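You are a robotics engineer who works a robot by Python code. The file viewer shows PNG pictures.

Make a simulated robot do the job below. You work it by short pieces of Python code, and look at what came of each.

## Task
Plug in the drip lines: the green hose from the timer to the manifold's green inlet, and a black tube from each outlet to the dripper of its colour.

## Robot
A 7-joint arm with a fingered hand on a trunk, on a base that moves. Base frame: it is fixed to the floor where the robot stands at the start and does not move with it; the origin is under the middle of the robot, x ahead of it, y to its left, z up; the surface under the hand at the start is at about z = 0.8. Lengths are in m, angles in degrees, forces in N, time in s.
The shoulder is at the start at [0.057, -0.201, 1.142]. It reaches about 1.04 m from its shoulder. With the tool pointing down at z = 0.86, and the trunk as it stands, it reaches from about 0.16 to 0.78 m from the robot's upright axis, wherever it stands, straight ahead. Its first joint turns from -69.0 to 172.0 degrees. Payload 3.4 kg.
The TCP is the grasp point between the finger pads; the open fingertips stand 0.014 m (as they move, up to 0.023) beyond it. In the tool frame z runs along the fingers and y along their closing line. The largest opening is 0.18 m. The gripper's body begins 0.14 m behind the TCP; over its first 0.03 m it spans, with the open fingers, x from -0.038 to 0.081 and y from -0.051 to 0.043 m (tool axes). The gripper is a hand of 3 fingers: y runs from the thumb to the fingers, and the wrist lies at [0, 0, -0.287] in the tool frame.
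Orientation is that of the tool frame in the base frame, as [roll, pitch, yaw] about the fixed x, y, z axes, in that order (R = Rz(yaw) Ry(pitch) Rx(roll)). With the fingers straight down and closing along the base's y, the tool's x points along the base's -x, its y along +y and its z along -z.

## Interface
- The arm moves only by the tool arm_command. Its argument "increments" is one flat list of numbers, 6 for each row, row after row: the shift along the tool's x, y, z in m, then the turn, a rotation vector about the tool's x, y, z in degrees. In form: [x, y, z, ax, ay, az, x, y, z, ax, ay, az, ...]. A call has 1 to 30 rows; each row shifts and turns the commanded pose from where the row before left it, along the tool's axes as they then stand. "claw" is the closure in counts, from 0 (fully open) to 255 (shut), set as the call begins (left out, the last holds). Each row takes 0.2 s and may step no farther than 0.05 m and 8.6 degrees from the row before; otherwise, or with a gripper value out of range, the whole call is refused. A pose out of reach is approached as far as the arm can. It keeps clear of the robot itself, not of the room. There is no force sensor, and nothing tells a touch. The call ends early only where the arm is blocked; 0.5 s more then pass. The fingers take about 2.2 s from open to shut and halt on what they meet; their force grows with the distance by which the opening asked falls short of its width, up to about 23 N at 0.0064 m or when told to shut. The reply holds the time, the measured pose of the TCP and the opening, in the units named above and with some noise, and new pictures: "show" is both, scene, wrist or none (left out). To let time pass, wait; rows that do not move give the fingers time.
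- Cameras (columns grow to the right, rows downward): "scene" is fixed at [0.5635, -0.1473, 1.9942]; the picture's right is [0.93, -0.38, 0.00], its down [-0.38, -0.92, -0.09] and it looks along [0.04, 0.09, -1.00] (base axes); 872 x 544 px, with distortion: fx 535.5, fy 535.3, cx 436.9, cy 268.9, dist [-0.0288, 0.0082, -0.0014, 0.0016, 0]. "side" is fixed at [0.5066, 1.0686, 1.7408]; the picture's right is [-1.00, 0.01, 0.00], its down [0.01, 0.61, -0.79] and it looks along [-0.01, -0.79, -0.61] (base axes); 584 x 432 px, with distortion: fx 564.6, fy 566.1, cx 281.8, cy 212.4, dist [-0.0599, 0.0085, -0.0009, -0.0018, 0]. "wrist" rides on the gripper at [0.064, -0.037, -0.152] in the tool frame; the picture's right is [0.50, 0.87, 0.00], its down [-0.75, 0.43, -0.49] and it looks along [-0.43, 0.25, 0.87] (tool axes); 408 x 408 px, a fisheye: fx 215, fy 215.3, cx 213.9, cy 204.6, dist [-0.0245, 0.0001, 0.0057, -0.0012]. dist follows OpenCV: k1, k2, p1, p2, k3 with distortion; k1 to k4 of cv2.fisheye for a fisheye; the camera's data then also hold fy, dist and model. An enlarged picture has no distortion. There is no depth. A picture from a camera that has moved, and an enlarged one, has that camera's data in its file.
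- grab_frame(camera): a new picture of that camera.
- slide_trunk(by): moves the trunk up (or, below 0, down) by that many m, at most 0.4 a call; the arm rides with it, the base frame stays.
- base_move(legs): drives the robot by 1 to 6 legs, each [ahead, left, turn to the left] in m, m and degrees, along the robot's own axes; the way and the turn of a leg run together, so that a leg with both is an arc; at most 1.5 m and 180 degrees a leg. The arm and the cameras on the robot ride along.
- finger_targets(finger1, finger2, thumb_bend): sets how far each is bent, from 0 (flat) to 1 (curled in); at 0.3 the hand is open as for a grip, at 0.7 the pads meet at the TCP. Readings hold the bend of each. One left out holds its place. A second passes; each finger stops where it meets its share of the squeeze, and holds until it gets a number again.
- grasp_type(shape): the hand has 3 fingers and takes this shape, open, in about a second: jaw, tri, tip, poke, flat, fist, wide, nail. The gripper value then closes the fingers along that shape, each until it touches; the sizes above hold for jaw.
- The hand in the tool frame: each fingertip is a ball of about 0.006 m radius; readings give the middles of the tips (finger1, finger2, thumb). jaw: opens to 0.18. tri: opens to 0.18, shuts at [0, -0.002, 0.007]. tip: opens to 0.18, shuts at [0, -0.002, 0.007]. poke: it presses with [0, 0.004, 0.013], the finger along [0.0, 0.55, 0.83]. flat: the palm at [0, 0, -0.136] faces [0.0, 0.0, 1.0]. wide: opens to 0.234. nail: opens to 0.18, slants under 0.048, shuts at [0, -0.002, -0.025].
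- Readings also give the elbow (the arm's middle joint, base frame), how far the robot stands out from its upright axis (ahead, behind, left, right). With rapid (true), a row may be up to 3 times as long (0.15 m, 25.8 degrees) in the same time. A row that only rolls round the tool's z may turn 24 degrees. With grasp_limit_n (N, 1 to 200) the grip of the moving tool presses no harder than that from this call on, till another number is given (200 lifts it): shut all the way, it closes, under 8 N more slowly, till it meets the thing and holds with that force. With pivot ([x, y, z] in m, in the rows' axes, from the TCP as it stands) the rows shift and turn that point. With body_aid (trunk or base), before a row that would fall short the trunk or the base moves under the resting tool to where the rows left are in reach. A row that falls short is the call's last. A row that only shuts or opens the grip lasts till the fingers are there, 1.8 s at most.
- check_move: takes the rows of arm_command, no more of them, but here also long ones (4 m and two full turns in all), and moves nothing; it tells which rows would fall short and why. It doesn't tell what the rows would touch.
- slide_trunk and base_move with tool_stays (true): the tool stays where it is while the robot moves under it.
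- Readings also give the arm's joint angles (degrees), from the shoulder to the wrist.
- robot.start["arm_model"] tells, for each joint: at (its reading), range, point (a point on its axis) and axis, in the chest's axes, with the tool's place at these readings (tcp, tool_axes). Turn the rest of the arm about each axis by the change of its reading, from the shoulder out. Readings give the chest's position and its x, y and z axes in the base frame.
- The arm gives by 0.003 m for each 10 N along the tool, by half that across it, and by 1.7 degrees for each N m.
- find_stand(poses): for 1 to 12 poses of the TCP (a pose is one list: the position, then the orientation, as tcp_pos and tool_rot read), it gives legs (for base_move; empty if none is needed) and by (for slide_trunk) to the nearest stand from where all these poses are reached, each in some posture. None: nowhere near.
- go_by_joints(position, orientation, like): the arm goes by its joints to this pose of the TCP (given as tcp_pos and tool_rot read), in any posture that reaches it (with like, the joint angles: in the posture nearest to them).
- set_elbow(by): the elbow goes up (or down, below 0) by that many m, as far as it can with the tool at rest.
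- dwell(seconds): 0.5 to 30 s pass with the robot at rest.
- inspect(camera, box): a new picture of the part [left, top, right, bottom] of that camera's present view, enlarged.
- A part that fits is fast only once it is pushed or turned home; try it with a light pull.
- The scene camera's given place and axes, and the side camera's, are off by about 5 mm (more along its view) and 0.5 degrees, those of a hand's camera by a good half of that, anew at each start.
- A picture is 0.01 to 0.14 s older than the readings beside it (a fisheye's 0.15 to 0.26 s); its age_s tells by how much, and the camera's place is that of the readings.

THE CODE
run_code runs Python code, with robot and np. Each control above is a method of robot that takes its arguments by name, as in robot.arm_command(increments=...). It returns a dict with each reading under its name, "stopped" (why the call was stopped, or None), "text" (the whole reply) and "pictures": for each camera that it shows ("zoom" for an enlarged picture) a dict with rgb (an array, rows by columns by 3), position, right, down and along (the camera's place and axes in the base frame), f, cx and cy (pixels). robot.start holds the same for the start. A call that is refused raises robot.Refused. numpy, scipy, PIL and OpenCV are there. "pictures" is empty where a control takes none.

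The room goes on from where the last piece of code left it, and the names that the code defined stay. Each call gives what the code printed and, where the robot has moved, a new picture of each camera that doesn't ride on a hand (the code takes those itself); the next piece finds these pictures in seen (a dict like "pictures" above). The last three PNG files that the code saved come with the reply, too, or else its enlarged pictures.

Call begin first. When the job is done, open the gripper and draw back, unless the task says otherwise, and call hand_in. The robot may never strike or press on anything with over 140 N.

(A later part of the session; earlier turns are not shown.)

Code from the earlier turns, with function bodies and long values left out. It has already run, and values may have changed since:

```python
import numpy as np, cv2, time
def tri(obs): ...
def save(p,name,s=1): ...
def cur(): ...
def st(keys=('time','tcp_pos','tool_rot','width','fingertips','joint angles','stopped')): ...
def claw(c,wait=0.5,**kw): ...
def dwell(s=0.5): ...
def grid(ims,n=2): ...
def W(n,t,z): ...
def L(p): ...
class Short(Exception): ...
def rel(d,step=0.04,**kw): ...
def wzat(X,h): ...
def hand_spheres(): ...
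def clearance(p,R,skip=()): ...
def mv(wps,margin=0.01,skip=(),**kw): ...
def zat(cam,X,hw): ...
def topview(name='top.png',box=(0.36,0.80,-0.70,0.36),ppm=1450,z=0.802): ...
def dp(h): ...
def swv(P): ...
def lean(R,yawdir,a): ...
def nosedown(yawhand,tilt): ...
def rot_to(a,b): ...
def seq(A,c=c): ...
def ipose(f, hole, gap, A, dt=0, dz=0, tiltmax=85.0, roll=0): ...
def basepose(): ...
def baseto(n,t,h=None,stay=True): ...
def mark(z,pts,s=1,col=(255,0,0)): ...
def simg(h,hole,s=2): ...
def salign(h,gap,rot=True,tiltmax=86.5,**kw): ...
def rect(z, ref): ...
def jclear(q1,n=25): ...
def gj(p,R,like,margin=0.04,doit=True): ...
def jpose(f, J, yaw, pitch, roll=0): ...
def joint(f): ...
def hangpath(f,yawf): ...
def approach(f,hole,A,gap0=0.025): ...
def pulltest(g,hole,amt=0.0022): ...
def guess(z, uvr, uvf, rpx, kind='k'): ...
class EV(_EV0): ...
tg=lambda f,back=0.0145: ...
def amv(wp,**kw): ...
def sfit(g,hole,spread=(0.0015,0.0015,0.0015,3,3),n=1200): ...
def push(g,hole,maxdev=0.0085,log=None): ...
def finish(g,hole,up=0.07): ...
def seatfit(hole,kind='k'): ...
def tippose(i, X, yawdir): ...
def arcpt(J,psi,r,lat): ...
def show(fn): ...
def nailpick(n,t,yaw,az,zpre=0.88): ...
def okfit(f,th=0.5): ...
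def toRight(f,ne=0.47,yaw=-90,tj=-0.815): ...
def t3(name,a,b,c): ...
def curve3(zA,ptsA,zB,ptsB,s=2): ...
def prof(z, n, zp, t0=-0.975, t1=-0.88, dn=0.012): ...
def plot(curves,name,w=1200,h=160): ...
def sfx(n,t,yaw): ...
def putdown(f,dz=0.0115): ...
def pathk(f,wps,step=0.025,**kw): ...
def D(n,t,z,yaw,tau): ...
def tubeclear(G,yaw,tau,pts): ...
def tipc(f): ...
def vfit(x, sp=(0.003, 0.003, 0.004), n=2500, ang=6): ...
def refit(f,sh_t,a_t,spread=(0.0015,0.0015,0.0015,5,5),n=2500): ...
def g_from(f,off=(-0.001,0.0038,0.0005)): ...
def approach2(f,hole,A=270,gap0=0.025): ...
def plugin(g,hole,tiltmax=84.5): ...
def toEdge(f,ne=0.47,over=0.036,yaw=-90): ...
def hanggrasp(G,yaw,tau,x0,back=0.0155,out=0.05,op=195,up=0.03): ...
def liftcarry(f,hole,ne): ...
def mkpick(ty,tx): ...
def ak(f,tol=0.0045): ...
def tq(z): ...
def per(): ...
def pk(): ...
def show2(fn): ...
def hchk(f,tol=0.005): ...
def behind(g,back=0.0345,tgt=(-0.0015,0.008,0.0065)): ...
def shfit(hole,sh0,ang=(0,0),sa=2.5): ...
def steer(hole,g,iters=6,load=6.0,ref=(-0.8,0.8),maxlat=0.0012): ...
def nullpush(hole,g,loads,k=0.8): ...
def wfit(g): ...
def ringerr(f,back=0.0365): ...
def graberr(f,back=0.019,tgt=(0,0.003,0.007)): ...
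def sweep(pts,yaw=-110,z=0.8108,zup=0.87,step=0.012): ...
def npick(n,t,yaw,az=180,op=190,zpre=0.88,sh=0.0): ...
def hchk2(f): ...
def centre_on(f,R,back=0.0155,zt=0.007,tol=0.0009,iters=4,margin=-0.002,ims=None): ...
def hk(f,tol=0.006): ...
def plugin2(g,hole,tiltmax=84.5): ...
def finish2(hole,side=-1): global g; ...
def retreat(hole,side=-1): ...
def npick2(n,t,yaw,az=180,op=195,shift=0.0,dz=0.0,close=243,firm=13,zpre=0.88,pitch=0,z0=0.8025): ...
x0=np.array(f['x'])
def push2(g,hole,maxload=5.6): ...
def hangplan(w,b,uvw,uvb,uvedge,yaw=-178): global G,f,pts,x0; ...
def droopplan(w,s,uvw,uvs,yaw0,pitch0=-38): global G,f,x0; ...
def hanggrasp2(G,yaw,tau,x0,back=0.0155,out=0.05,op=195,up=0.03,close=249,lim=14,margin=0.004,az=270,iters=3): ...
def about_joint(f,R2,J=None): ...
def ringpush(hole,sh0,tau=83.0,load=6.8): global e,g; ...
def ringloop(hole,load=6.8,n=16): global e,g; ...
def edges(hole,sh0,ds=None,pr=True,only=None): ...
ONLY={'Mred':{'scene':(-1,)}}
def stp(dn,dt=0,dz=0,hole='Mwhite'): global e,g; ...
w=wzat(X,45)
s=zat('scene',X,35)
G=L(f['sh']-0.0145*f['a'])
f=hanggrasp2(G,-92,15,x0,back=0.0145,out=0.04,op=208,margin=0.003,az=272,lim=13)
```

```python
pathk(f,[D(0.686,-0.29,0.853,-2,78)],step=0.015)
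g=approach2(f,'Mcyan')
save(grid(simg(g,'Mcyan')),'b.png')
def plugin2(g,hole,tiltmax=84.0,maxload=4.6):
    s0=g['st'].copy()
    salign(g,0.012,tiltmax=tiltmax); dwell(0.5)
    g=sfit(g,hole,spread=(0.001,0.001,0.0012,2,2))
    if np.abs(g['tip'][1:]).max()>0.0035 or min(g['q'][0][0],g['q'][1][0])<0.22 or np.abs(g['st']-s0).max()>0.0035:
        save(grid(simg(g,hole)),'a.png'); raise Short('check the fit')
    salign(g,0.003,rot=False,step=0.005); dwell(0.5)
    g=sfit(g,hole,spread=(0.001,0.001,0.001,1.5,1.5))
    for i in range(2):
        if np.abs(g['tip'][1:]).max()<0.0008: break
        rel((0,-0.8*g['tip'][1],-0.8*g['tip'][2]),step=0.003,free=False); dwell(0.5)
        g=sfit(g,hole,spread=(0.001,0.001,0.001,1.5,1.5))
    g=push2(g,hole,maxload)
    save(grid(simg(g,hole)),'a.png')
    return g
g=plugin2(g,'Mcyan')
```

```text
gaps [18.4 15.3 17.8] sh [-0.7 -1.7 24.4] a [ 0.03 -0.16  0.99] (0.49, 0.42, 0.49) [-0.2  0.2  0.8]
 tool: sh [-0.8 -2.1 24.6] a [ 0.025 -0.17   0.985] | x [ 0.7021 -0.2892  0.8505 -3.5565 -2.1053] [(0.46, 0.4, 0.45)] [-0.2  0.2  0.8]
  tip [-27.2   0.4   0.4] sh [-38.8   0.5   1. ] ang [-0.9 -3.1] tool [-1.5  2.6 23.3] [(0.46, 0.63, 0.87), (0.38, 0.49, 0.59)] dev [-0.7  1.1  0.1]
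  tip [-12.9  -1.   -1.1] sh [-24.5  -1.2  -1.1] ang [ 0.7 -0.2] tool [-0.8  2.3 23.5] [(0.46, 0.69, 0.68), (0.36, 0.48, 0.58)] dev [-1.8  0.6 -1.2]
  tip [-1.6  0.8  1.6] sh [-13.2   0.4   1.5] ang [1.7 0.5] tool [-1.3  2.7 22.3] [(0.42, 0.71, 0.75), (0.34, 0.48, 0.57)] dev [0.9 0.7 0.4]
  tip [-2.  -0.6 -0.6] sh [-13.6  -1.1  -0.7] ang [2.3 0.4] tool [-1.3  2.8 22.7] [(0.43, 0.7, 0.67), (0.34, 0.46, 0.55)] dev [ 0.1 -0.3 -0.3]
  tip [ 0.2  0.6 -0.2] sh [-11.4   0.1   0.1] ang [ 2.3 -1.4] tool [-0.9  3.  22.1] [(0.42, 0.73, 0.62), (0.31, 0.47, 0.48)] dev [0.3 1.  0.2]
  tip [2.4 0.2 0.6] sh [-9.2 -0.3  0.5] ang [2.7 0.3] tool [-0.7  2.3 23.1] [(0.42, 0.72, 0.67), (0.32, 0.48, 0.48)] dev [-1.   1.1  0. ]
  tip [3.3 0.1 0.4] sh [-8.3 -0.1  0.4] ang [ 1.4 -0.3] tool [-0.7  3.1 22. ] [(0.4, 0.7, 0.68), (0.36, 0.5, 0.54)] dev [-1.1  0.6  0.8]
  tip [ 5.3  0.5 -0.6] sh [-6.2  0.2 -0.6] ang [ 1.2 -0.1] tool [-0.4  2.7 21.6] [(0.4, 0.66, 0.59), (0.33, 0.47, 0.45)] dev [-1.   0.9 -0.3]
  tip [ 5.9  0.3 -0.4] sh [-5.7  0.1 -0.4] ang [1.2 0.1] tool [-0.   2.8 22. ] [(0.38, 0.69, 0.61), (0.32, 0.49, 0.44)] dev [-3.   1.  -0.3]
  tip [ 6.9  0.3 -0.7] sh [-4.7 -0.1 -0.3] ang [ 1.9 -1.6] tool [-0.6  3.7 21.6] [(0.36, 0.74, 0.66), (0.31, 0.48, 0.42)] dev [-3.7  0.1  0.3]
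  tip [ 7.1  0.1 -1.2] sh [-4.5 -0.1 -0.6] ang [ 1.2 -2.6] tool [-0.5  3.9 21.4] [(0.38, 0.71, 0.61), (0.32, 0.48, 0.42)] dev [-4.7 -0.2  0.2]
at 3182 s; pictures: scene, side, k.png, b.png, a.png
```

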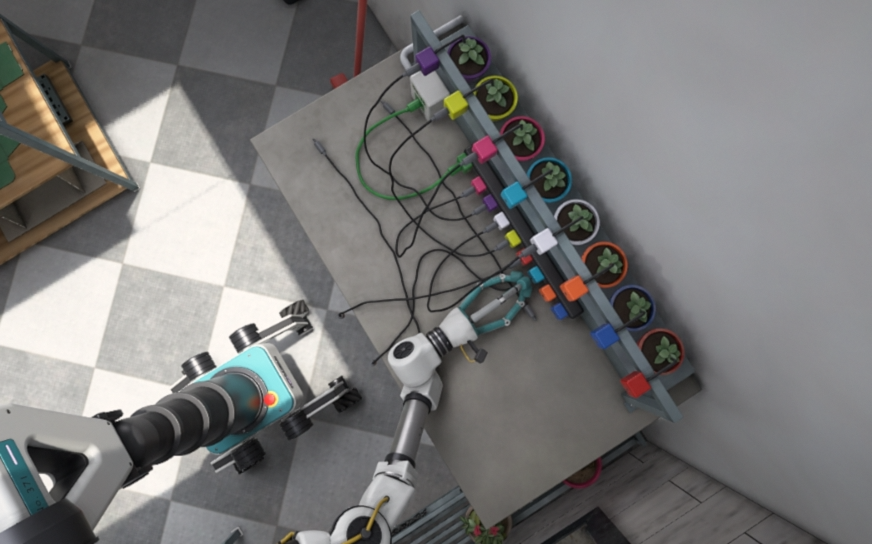

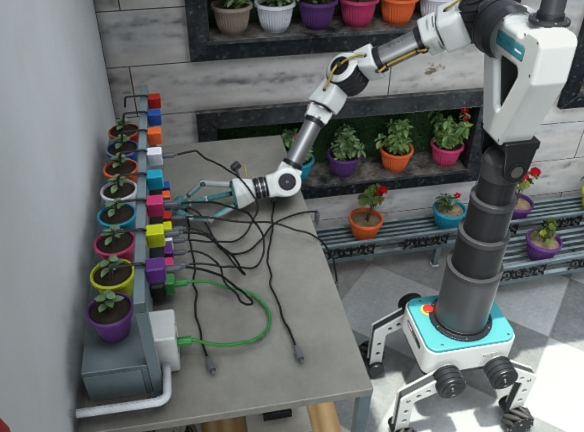

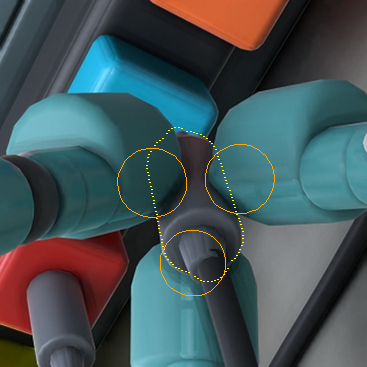

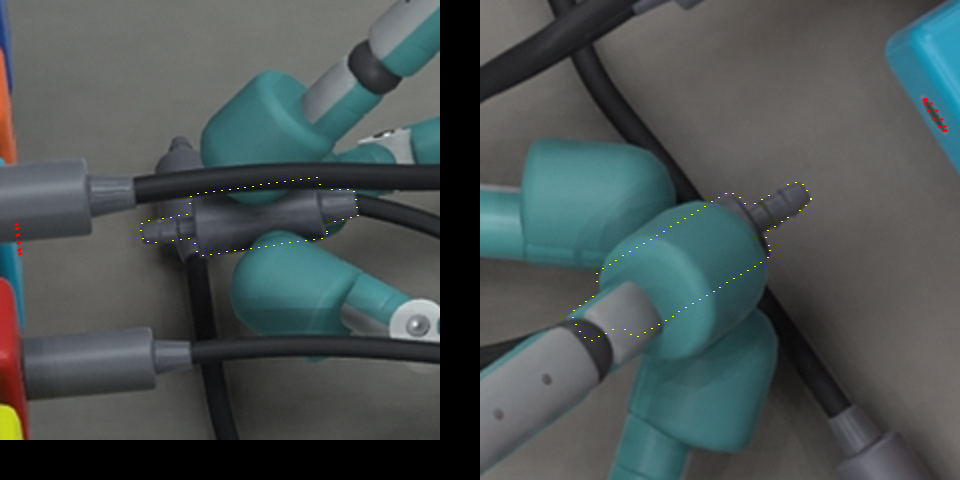

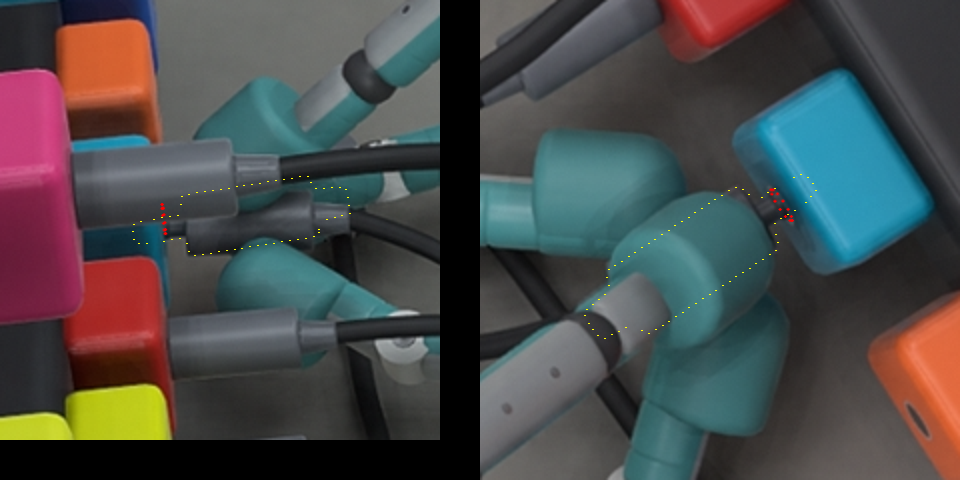

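```python
ONLY['Mcyan']={'side':(1,)}
g=ringpush('Mcyan',-0.0044)
print(L(cur()[0]))
save(grid(simg(g,'Mcyan')),'a.png')
```

```text
tip [7.6 0.4 0.1] sh [-4.   0.2  0. ] ang [0.5 0.1] tool [-1.3  3.3 21.9] [(0.44, 0.84, 0.75), (0.29, 0.47, 0.33)] dev [-0.  -0.7  0.4]
  tip [ 7.3 -0.1 -0.1] sh [-4.3  0.1 -0.2] ang [-1.   0.6] tool [-0.8 -0.5 45.4] [(0.45, 0.8, 0.87), (0.4, 0.76, 0.53)] dev [-1.   0.6 -0.8]
  ring err [1.4 0.3 0.1]
  tip [ 7.  -0.3  0.4] sh [-4.6 -0.4  0.2] ang [0.3 1. ] tool [-1.  -0.5 43. ] [(0.42, 0.78, 0.65), (0.38, 0.83, 0.48)] dev [-1.1 -0.1 -0.7]
  tip [ 6.9 -0.2  0.4] sh [-4.7 -0.2  0.2] ang [-0.   0.9] tool [-1.6  0.9 40.9] [(0.41, 0.71, 0.6), (0.38, 0.75, 0.44)] dev [-1.1 -0.5  0.5]
  tip [ 6.8 -0.2  0.4] sh [-4.8 -0.2  0.3] ang [-0.   0.5] tool [-0.2  0.6 40.5] [(0.42, 0.77, 0.57), (0.38, 0.76, 0.46)] dev [-3.1  0.8  0.2]
  tip [ 7.  -0.   0.3] sh [-4.6  0.   0.2] ang [-0.3  0.5] tool [-0.2  0.8 39.1] [(0.43, 0.74, 0.6), (0.38, 0.74, 0.43)] dev [-3.6  0.9 -0. ]
  tip [10.9 -0.3  0.7] sh [-0.6  0.1  0.2] ang [-1.5  2.4] tool [-0.6  0.5 40.2] [(0.38, 0.68, 0.55), (0.35, 0.69, 0.26)] dev [-3.   0.5 -0.3]
  tip [11.1 -0.2  0.7] sh [-0.5 -0.1  0.3] ang [-0.6  2.1] tool [ 0.7 -0.1 39.9] [(0.39, 0.67, 0.54), (0.35, 0.72, 0.27)] dev [-4.8  2.1 -1.8]
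  tip [13.2 -0.1  0.2] sh [ 1.6 -0.1  0.2] ang [ 0.1 -0. ] tool [-0.3  2.2 39.6] [(0.38, 0.78, 0.47), (0.35, 0.7, 0.21)] dev [-4.1  1.3 -0.5]
[ 0.709  -0.2739  0.848 ]
at 3201 s; pictures: scene, side, a.png
```

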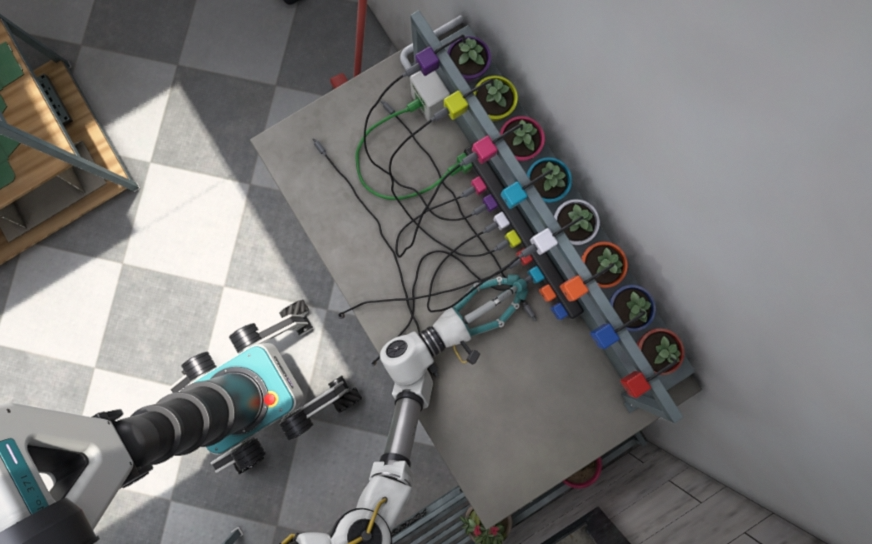

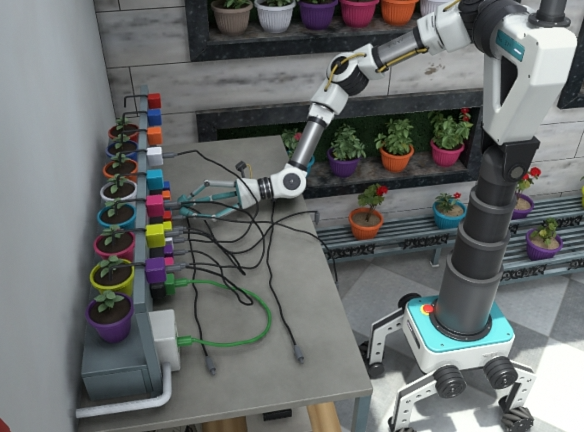

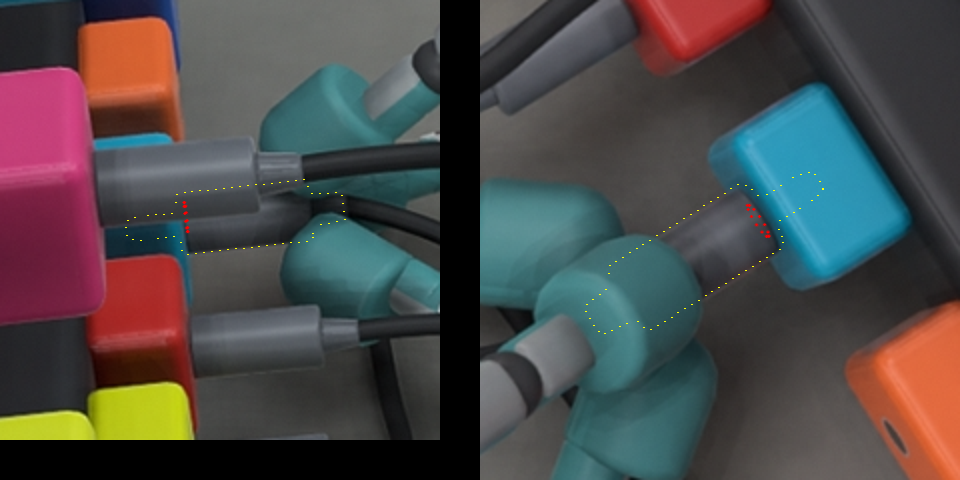

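```python
stp(1.5,0,0,'Mcyan'); finish2('Mcyan')
```

```text
  tip [13.7  0.1  0.2] sh [ 2.1 -0.   0.2] ang [0.6 0.2] tool [ 0.5  2.1 39.5] [(0.37, 0.75, 0.47), (0.38, 0.65, 0.23)] dev [-5.   2.3 -0.7]
  tip [12.2 -0.1 -0. ] sh [ 0.6 -0.1  0. ] ang [ 0.1 -0.2] tool [ 1.8  1.9 38.9] [(0.39, 0.8, 0.62), (0.36, 0.66, 0.17)] dev [-0.   1.9 -0.7]
  tip [12.1 -0.1 -0. ] sh [ 0.5 -0.  -0.1] ang [-0.2  0.2] tool [-3.3  4.  28.2] [(0.38, 0.73, 0.46), (0.35, 0.56, 0.26)] dev [ 3.  -1.3  0.3]
seat Mcyan [ 0.8 -0.5 -0.7] [ 0.6 -2. ] [(0.43, 0.78, 0.79), (0.46, 0.89, 0.62)]
at 3220 s; pictures: scene, side, 6089_zoom.png, 6096_zoom.png, 6097_zoom.png
```

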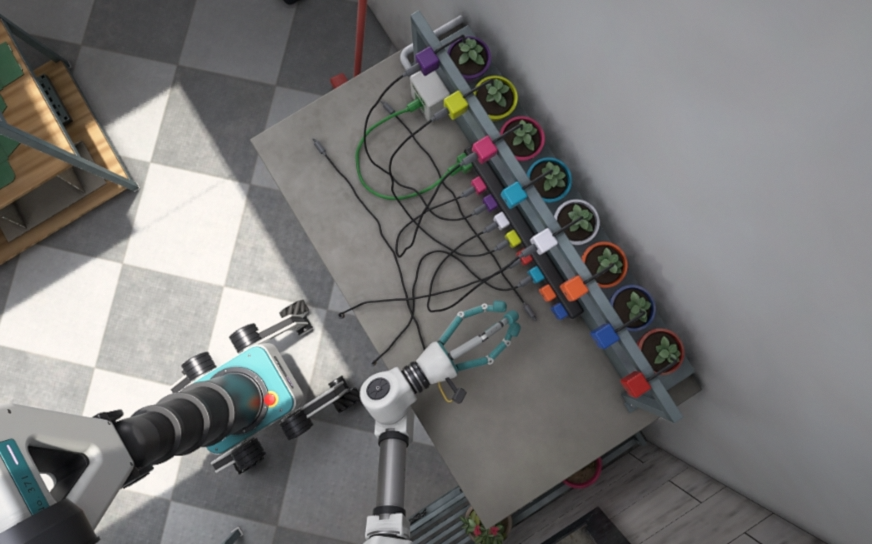

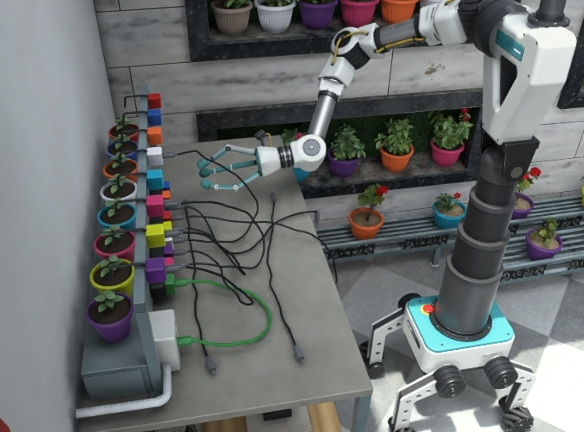

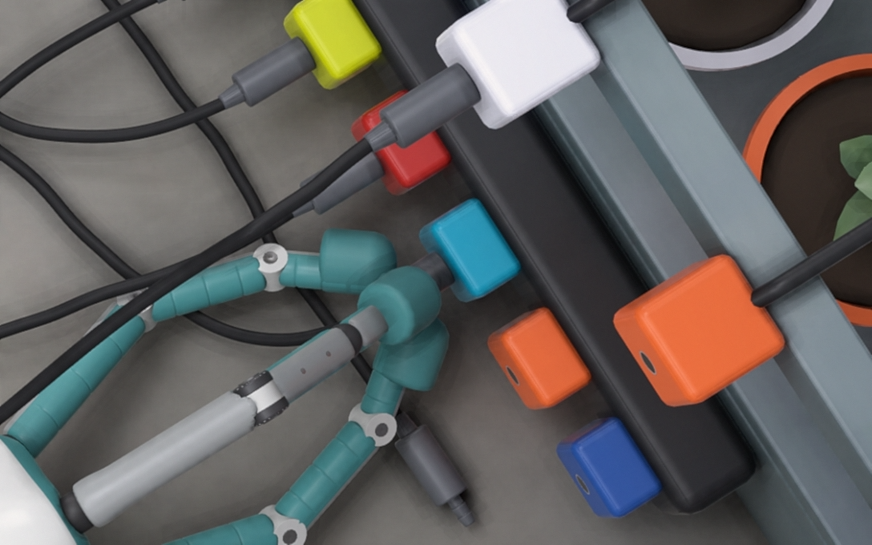

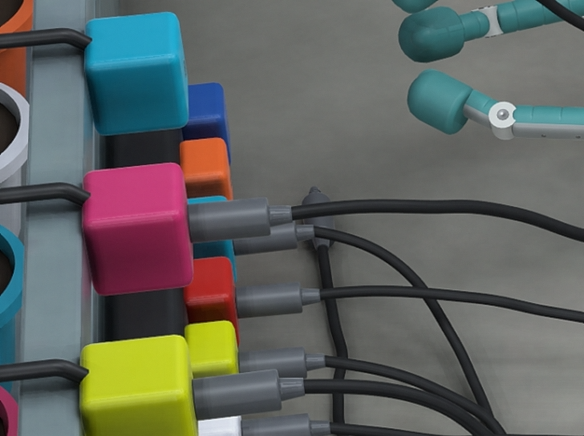

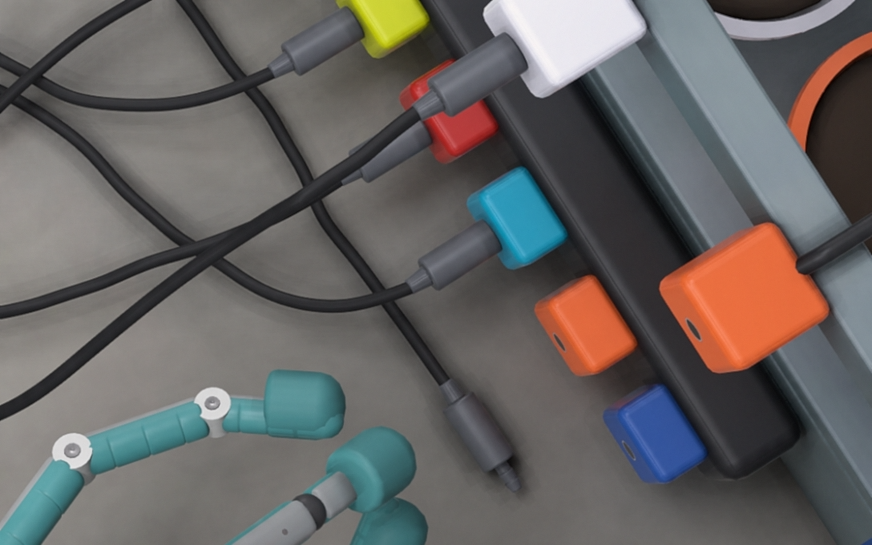

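```python
import inspect as _i
st()
```

```text
{'time': 3219.9, 'tcp_pos': [0.6916, -0.1999, 0.914], 'tool_rot': [-97.0, 0.3, -80.0], 'width': 0.0318, 'fingertips': [[0.0185, 0.0116, 0.0068], [-0.0186, 0.0113, 0.0065], [-0.0001, -0.0218, 0.0065]], 'joint angles': [61.8, 41.8, -109.3, 87.2, -40.6, -60.1, -50.0], 'stopped': None}
at 3220 s; pictures: none, as the robot has not moved
```

```python
rel((0,-0.09,0))
mv([D(0.60,-0.45,0.95,-20,68),D(0.52,-0.48,0.97,-60,38),D(0.42,-0.50,0.97,-100,8)])
st()
topview('top.png',(0.30,0.80,-0.55,0.36),1500)
```

```text
{'time': 3225.3, 'tcp_pos': [0.4994, -0.4204, 0.9788], 'tool_rot': [-171.5, 0.1, 179.8], 'width': 0.0318, 'fingertips': [[0.0185, 0.0116, 0.0068], [-0.0186, 0.0113, 0.0065], [-0.0001, -0.0218, 0.0065]], 'joint angles': [67.9, 60.8, -66.2, 113.5, 76.4, -104.7, -31.4], 'stopped': None}
at 3225 s; pictures: scene, side, top.png
```

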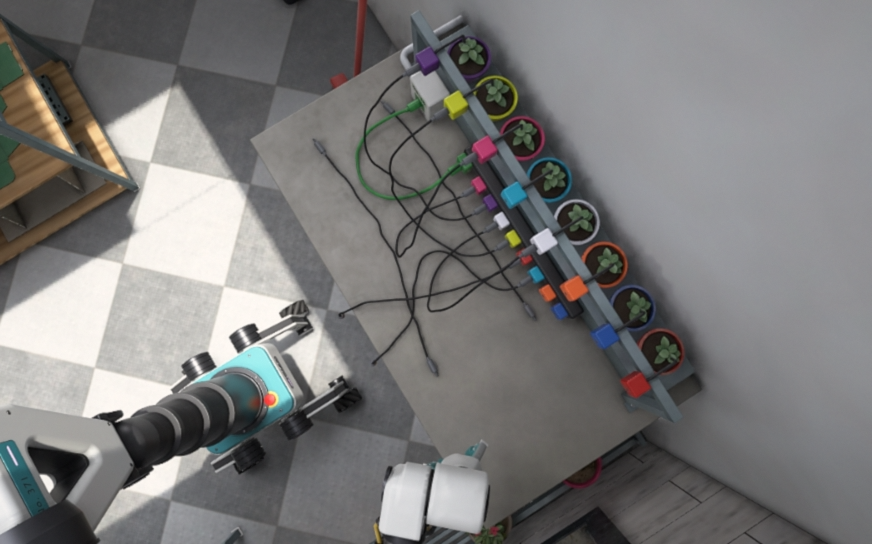

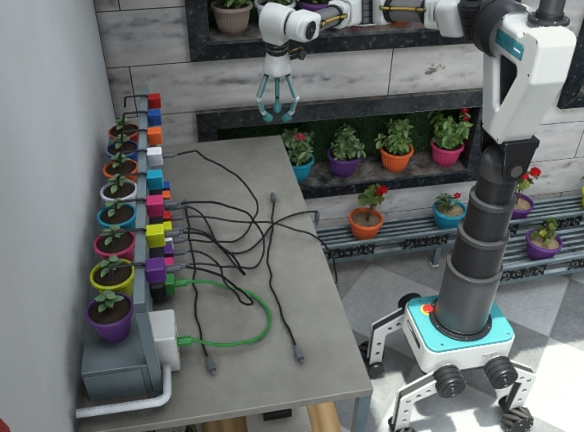

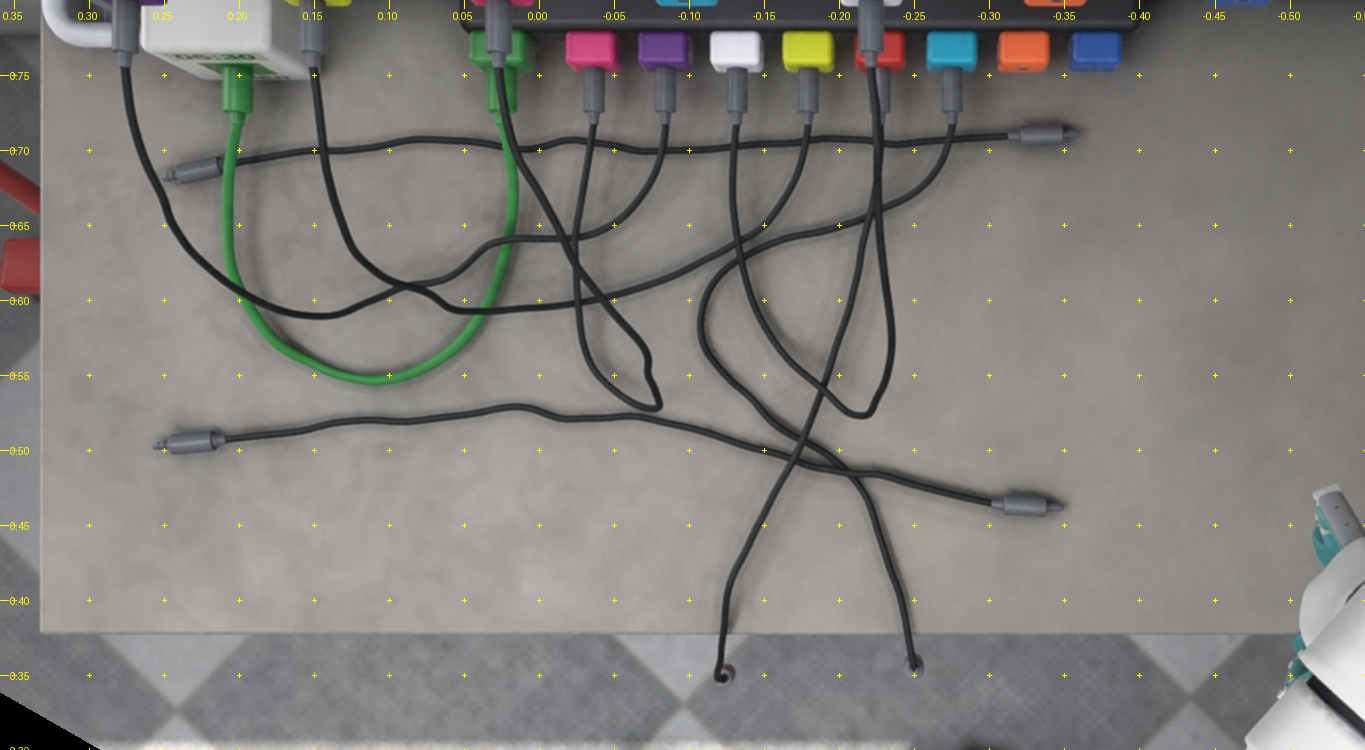

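```python
a=zat('scene',W(0.50,-0.19,0.80),45); b=zat('side',W(0.35,-0.25,0.75),45); c=zat('scene',W(0.64,-0.18,0.81),50)
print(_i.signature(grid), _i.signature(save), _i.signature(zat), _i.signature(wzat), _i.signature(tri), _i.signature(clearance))
print(L(np.array(st.__globals__.get('last',{}).get('tcp_pos',[0,0,0]))) if False else '')
```

```text
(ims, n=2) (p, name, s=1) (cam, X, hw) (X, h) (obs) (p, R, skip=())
at 3225 s; pictures: 6106_zoom.png, 6107_zoom.png, 6108_zoom.png
```

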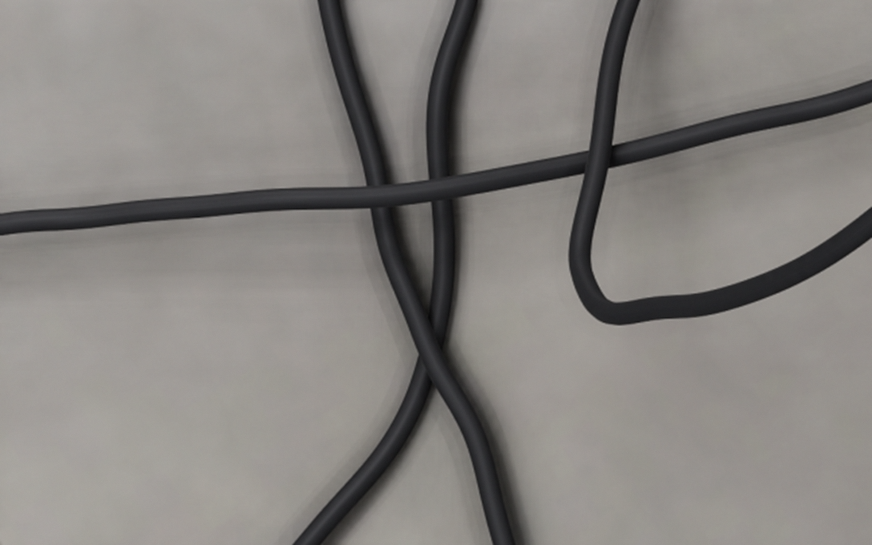

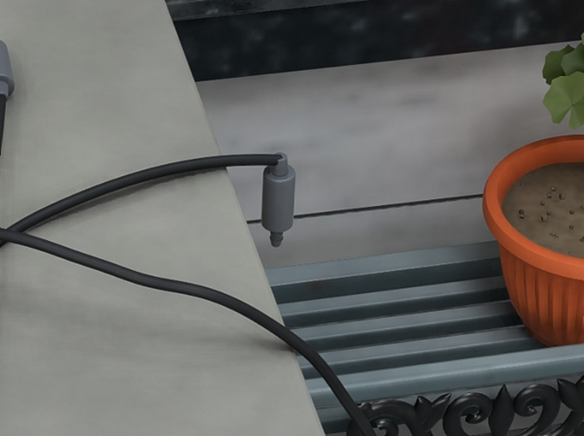

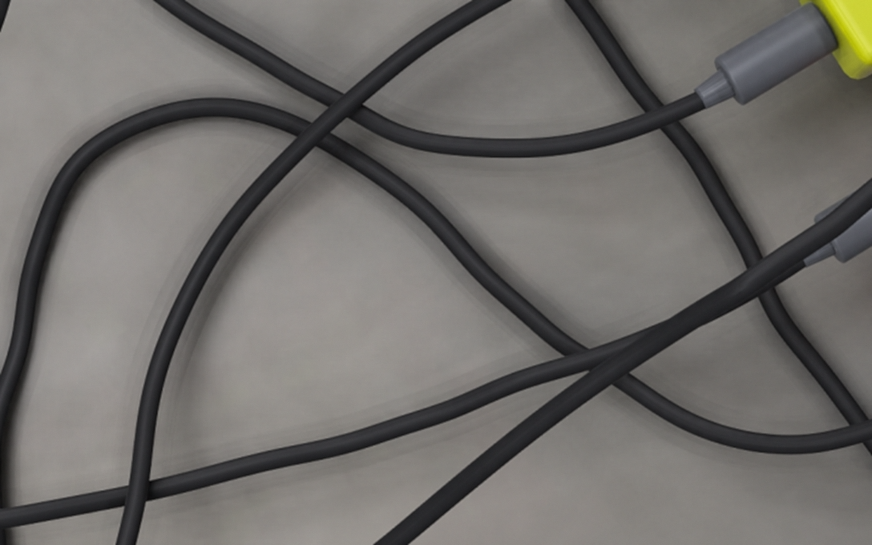

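```python
baseto(-0.19,-0.09,0,stay=True)
claw(190,0.8,grasp_limit_n=200)
mv([D(0.32,-0.42,0.95,-135,0),D(0.25,-0.28,0.90,-178,-10),D(0.25,-0.26,0.84,-178,-10)])
st()
X=W(0.352,-0.25,0.78)
w=wzat(X,50); b=zat('side',X,30); s=zat('scene',X,30)
```

```text
base [-0.184 -0.088 -0.313] None tool moved [ 0.0023 -0.0015 -0.0023]
{'time': 3232.6, 'tcp_pos': [0.2895, -0.2168, 0.8464], 'tool_rot': [169.8, 0.2, 101.7], 'width': 0.0465, 'fingertips': [[0.0256, 0.0148, 0.0066], [-0.0256, 0.0152, 0.0064], [-0.0002, -0.0298, 0.0068]], 'joint angles': [44.4, 52.5, -72.0, 135.2, 46.5, -92.0, 74.0], 'stopped': None}
at 3233 s; pictures: scene, side, 6115_zoom.png, 6116_zoom.png, 6117_zoom.png
```

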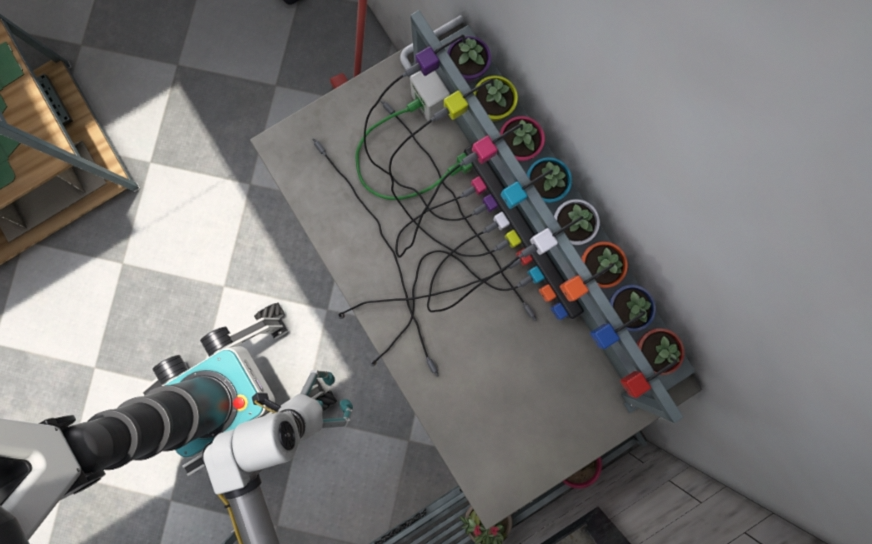

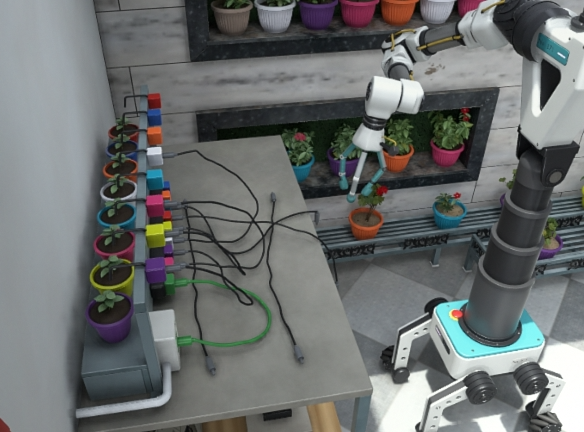

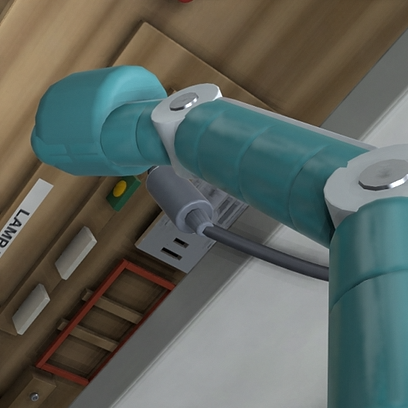

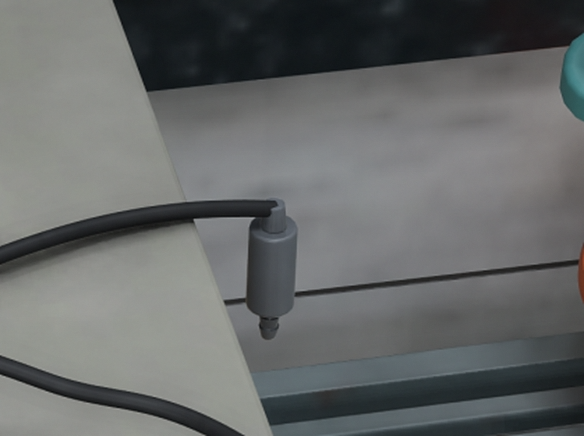

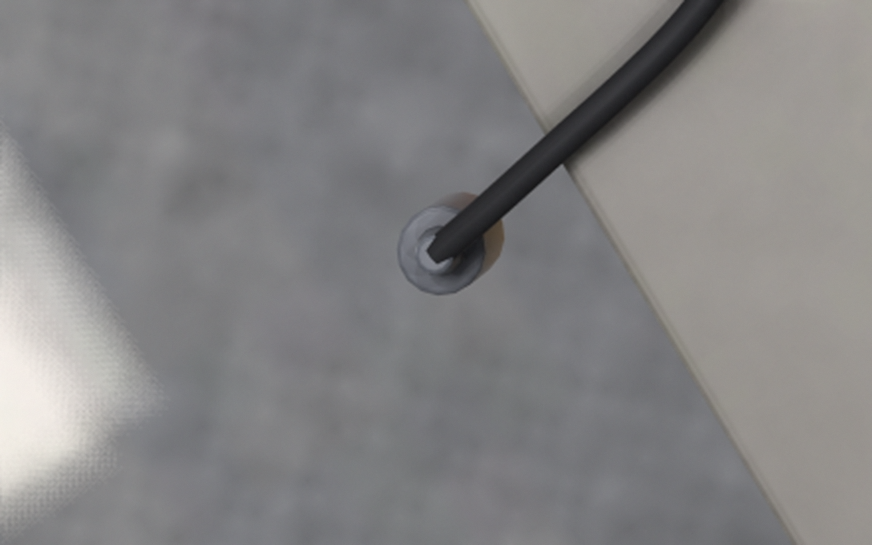

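```python
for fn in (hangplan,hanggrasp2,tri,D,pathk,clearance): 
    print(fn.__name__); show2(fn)
try:
    J=tri([(s,(437,250)),(b,(277,205)),(w,(205,228))]); print(J)
except Exception as e: print(e)
```

```text
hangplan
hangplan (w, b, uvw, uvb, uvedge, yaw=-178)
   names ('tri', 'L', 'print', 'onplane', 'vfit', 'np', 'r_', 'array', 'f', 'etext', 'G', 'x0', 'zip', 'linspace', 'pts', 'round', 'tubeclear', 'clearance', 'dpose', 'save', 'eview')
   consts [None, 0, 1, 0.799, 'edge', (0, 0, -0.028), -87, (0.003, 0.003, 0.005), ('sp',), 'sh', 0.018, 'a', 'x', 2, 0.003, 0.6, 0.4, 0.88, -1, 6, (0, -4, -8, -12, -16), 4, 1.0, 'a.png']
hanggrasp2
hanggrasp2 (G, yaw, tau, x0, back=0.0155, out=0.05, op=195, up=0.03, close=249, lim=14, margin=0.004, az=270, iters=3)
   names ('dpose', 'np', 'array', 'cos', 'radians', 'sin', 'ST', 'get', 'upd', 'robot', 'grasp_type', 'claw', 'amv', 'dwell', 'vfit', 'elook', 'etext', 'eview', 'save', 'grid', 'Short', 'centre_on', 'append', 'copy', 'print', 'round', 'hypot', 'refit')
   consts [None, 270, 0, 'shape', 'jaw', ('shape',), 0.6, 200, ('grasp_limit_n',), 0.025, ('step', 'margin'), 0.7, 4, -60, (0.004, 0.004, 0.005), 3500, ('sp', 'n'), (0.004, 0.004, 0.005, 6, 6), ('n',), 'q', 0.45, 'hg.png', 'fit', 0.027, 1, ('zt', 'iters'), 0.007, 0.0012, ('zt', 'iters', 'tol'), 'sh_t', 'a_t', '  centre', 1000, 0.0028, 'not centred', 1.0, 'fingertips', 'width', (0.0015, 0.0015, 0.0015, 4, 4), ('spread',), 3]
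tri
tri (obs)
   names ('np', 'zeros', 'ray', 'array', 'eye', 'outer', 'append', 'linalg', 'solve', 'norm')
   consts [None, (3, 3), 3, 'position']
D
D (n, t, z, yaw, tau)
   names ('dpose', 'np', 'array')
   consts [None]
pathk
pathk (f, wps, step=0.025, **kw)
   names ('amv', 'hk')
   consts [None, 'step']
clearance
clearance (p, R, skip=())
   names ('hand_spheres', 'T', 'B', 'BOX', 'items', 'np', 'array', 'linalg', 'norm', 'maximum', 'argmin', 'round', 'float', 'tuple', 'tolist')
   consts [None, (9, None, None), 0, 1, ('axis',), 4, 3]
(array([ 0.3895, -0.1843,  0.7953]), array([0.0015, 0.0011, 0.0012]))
at 3233 s; pictures: none, as the robot has not moved
```

```python
Jc=L(J[0]); print(Jc)
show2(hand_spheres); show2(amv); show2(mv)
for c,offs in ((195,(0.012,0.016,0.02)),(208,(0.004,0.007,0.010))):
    claw(c,0.6)
    for tau in (0,-13,-25):
        print(c,tau,[ (o,clearance(*D(Jc[0]-o,Jc[1],0.780,-178,tau))[:2]) for o in offs])
claw(195,0.6)
p,R=D(0.35,-0.25,0.78,-178,-13); print(p,R)
```

```text
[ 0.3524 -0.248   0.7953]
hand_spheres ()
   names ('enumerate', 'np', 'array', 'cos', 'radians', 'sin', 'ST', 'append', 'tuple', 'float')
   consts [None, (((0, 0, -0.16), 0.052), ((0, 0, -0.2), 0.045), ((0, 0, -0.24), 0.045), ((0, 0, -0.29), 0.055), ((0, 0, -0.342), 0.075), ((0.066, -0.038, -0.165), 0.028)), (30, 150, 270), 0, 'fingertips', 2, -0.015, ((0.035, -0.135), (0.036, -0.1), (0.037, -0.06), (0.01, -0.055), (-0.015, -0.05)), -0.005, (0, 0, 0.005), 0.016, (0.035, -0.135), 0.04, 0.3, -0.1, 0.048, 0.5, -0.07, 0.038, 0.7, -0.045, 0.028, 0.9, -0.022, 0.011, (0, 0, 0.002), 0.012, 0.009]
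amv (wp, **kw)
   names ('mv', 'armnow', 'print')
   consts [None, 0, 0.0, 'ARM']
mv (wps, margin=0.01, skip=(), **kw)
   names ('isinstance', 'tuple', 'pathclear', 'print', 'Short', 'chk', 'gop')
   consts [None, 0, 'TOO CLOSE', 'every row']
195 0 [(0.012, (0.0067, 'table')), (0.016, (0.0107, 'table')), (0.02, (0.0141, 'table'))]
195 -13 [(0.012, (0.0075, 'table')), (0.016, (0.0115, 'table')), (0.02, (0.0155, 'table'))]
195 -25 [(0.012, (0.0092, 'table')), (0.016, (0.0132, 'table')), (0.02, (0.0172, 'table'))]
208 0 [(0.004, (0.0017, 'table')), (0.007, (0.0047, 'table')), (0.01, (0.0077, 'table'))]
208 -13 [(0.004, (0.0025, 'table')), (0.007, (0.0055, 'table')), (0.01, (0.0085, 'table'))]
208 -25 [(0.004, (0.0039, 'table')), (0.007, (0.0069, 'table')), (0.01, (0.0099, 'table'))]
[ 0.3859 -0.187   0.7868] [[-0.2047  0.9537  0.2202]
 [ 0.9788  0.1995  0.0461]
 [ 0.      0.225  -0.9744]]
at 3237 s; pictures: scene, side
```

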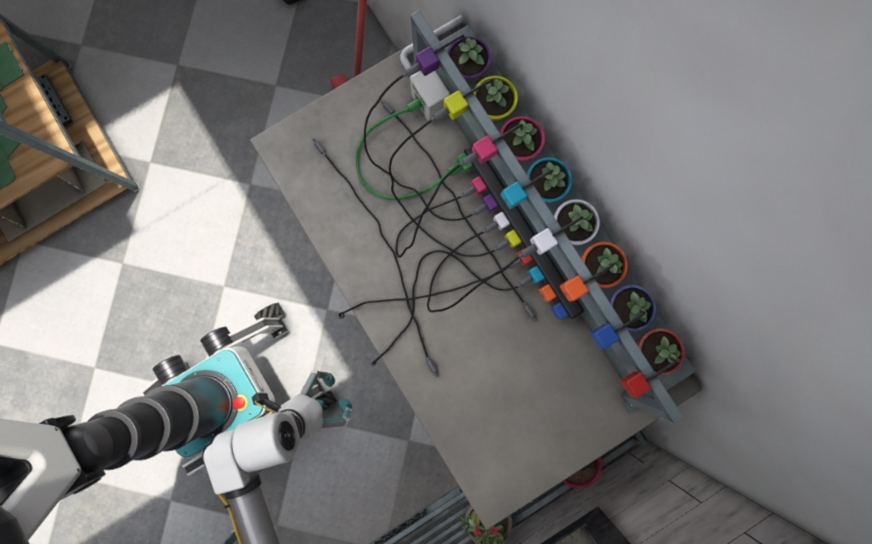

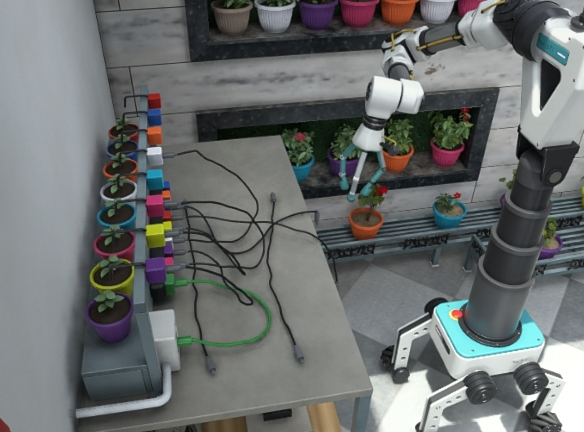

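```python
n0,t0=Jc[0],Jc[1]
amv(D(n0-0.06,t0,0.80,-178,-18),margin=0.004)
amv(D(n0-0.035,t0,0.779,-178,-18),margin=0.004)
w=wzat(W(n0,t0,0.775),45); b=zat('side',W(n0,t0,0.775),30); s=zat('scene',W(n0,t0,0.775),30)
st()
```

```text
{'time': 3238.2, 'tcp_pos': [0.3489, -0.1904, 0.7871], 'tool_rot': [162.1, 0.1, 101.7], 'width': 0.0424, 'fingertips': [[0.0233, 0.0138, 0.0069], [-0.0233, 0.014, 0.0077], [-0.0004, -0.028, 0.0073]], 'joint angles': [41.6, 47.0, -76.5, 122.3, 32.6, -81.5, 71.7], 'stopped': None}
at 3238 s; pictures: scene, side, 6131_zoom.png, 6132_zoom.png, 6133_zoom.png
```

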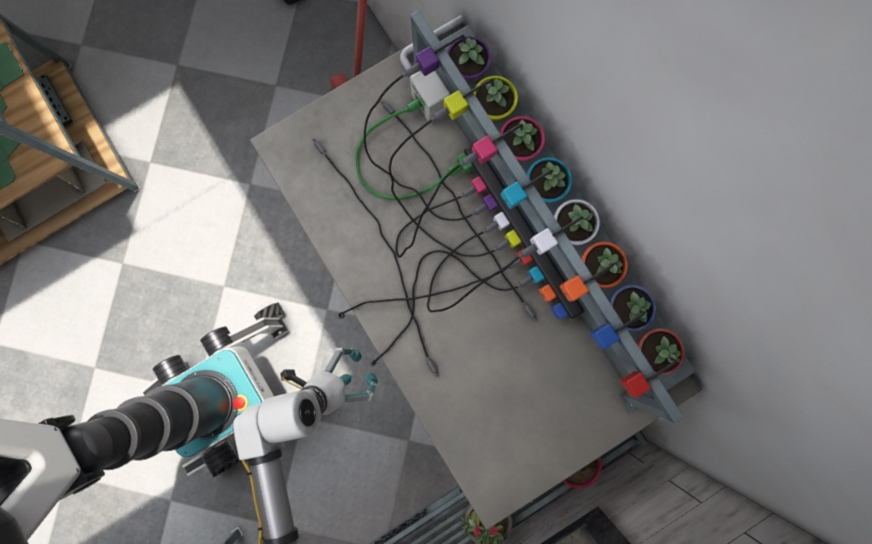

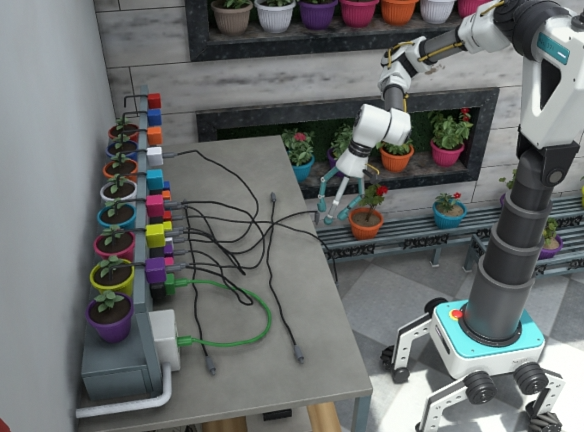

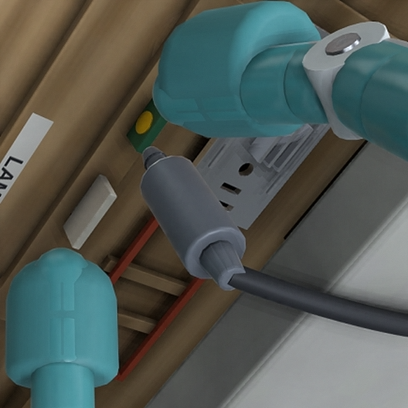

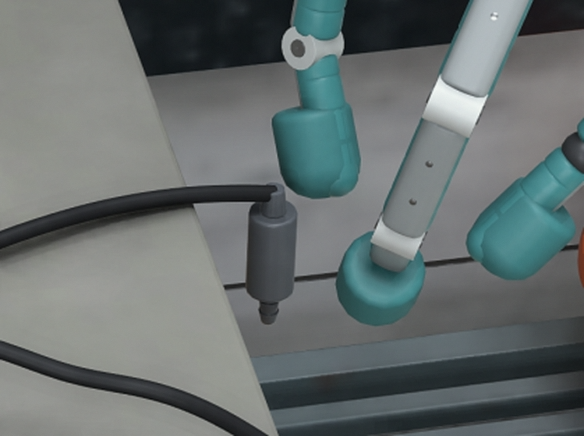

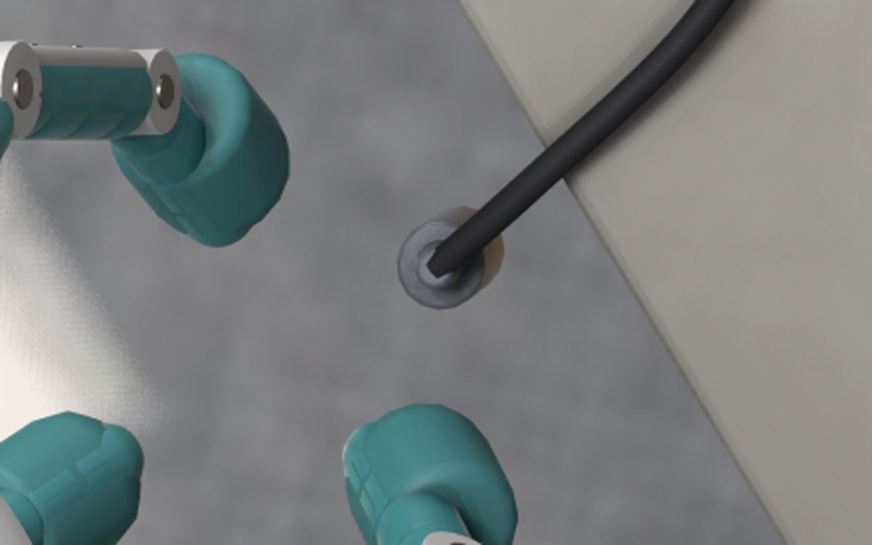

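```python
amv(D(n0-0.009,t0,0.779,-178,-18),margin=0.002)
claw(206,0.5)
amv(D(n0-0.004,t0,0.779,-178,-18),margin=0.000)
claw(245,1.0,grasp_limit_n=6)
st()
s=zat('scene',W(n0,t0,0.775),30)
amv(D(n0-0.04,t0-0.005,0.779,-178,-18),margin=0.000,step=0.015)
amv(D(n0-0.09,t0-0.02,0.765,-178,-18),margin=0.000,step=0.02)
X=W(n0-0.09,t0-0.02,0.765)
w=wzat(X,45); b=zat('side',X,40)
```

```text
{'time': 3243.2, 'tcp_pos': [0.3832, -0.1836, 0.7863], 'tool_rot': [162.1, 0.1, 101.7], 'width': 0.0124, 'fingertips': [[0.0069, 0.0052, 0.0068], [-0.0092, 0.0048, 0.006], [0.0, -0.0088, 0.0062]], 'joint angles': [43.6, 44.7, -75.3, 117.2, 35.1, -80.4, 68.7], 'stopped': None}
at 3247 s; pictures: scene, side, 6143_zoom.png, 6149_zoom.png, 6150_zoom.png
```

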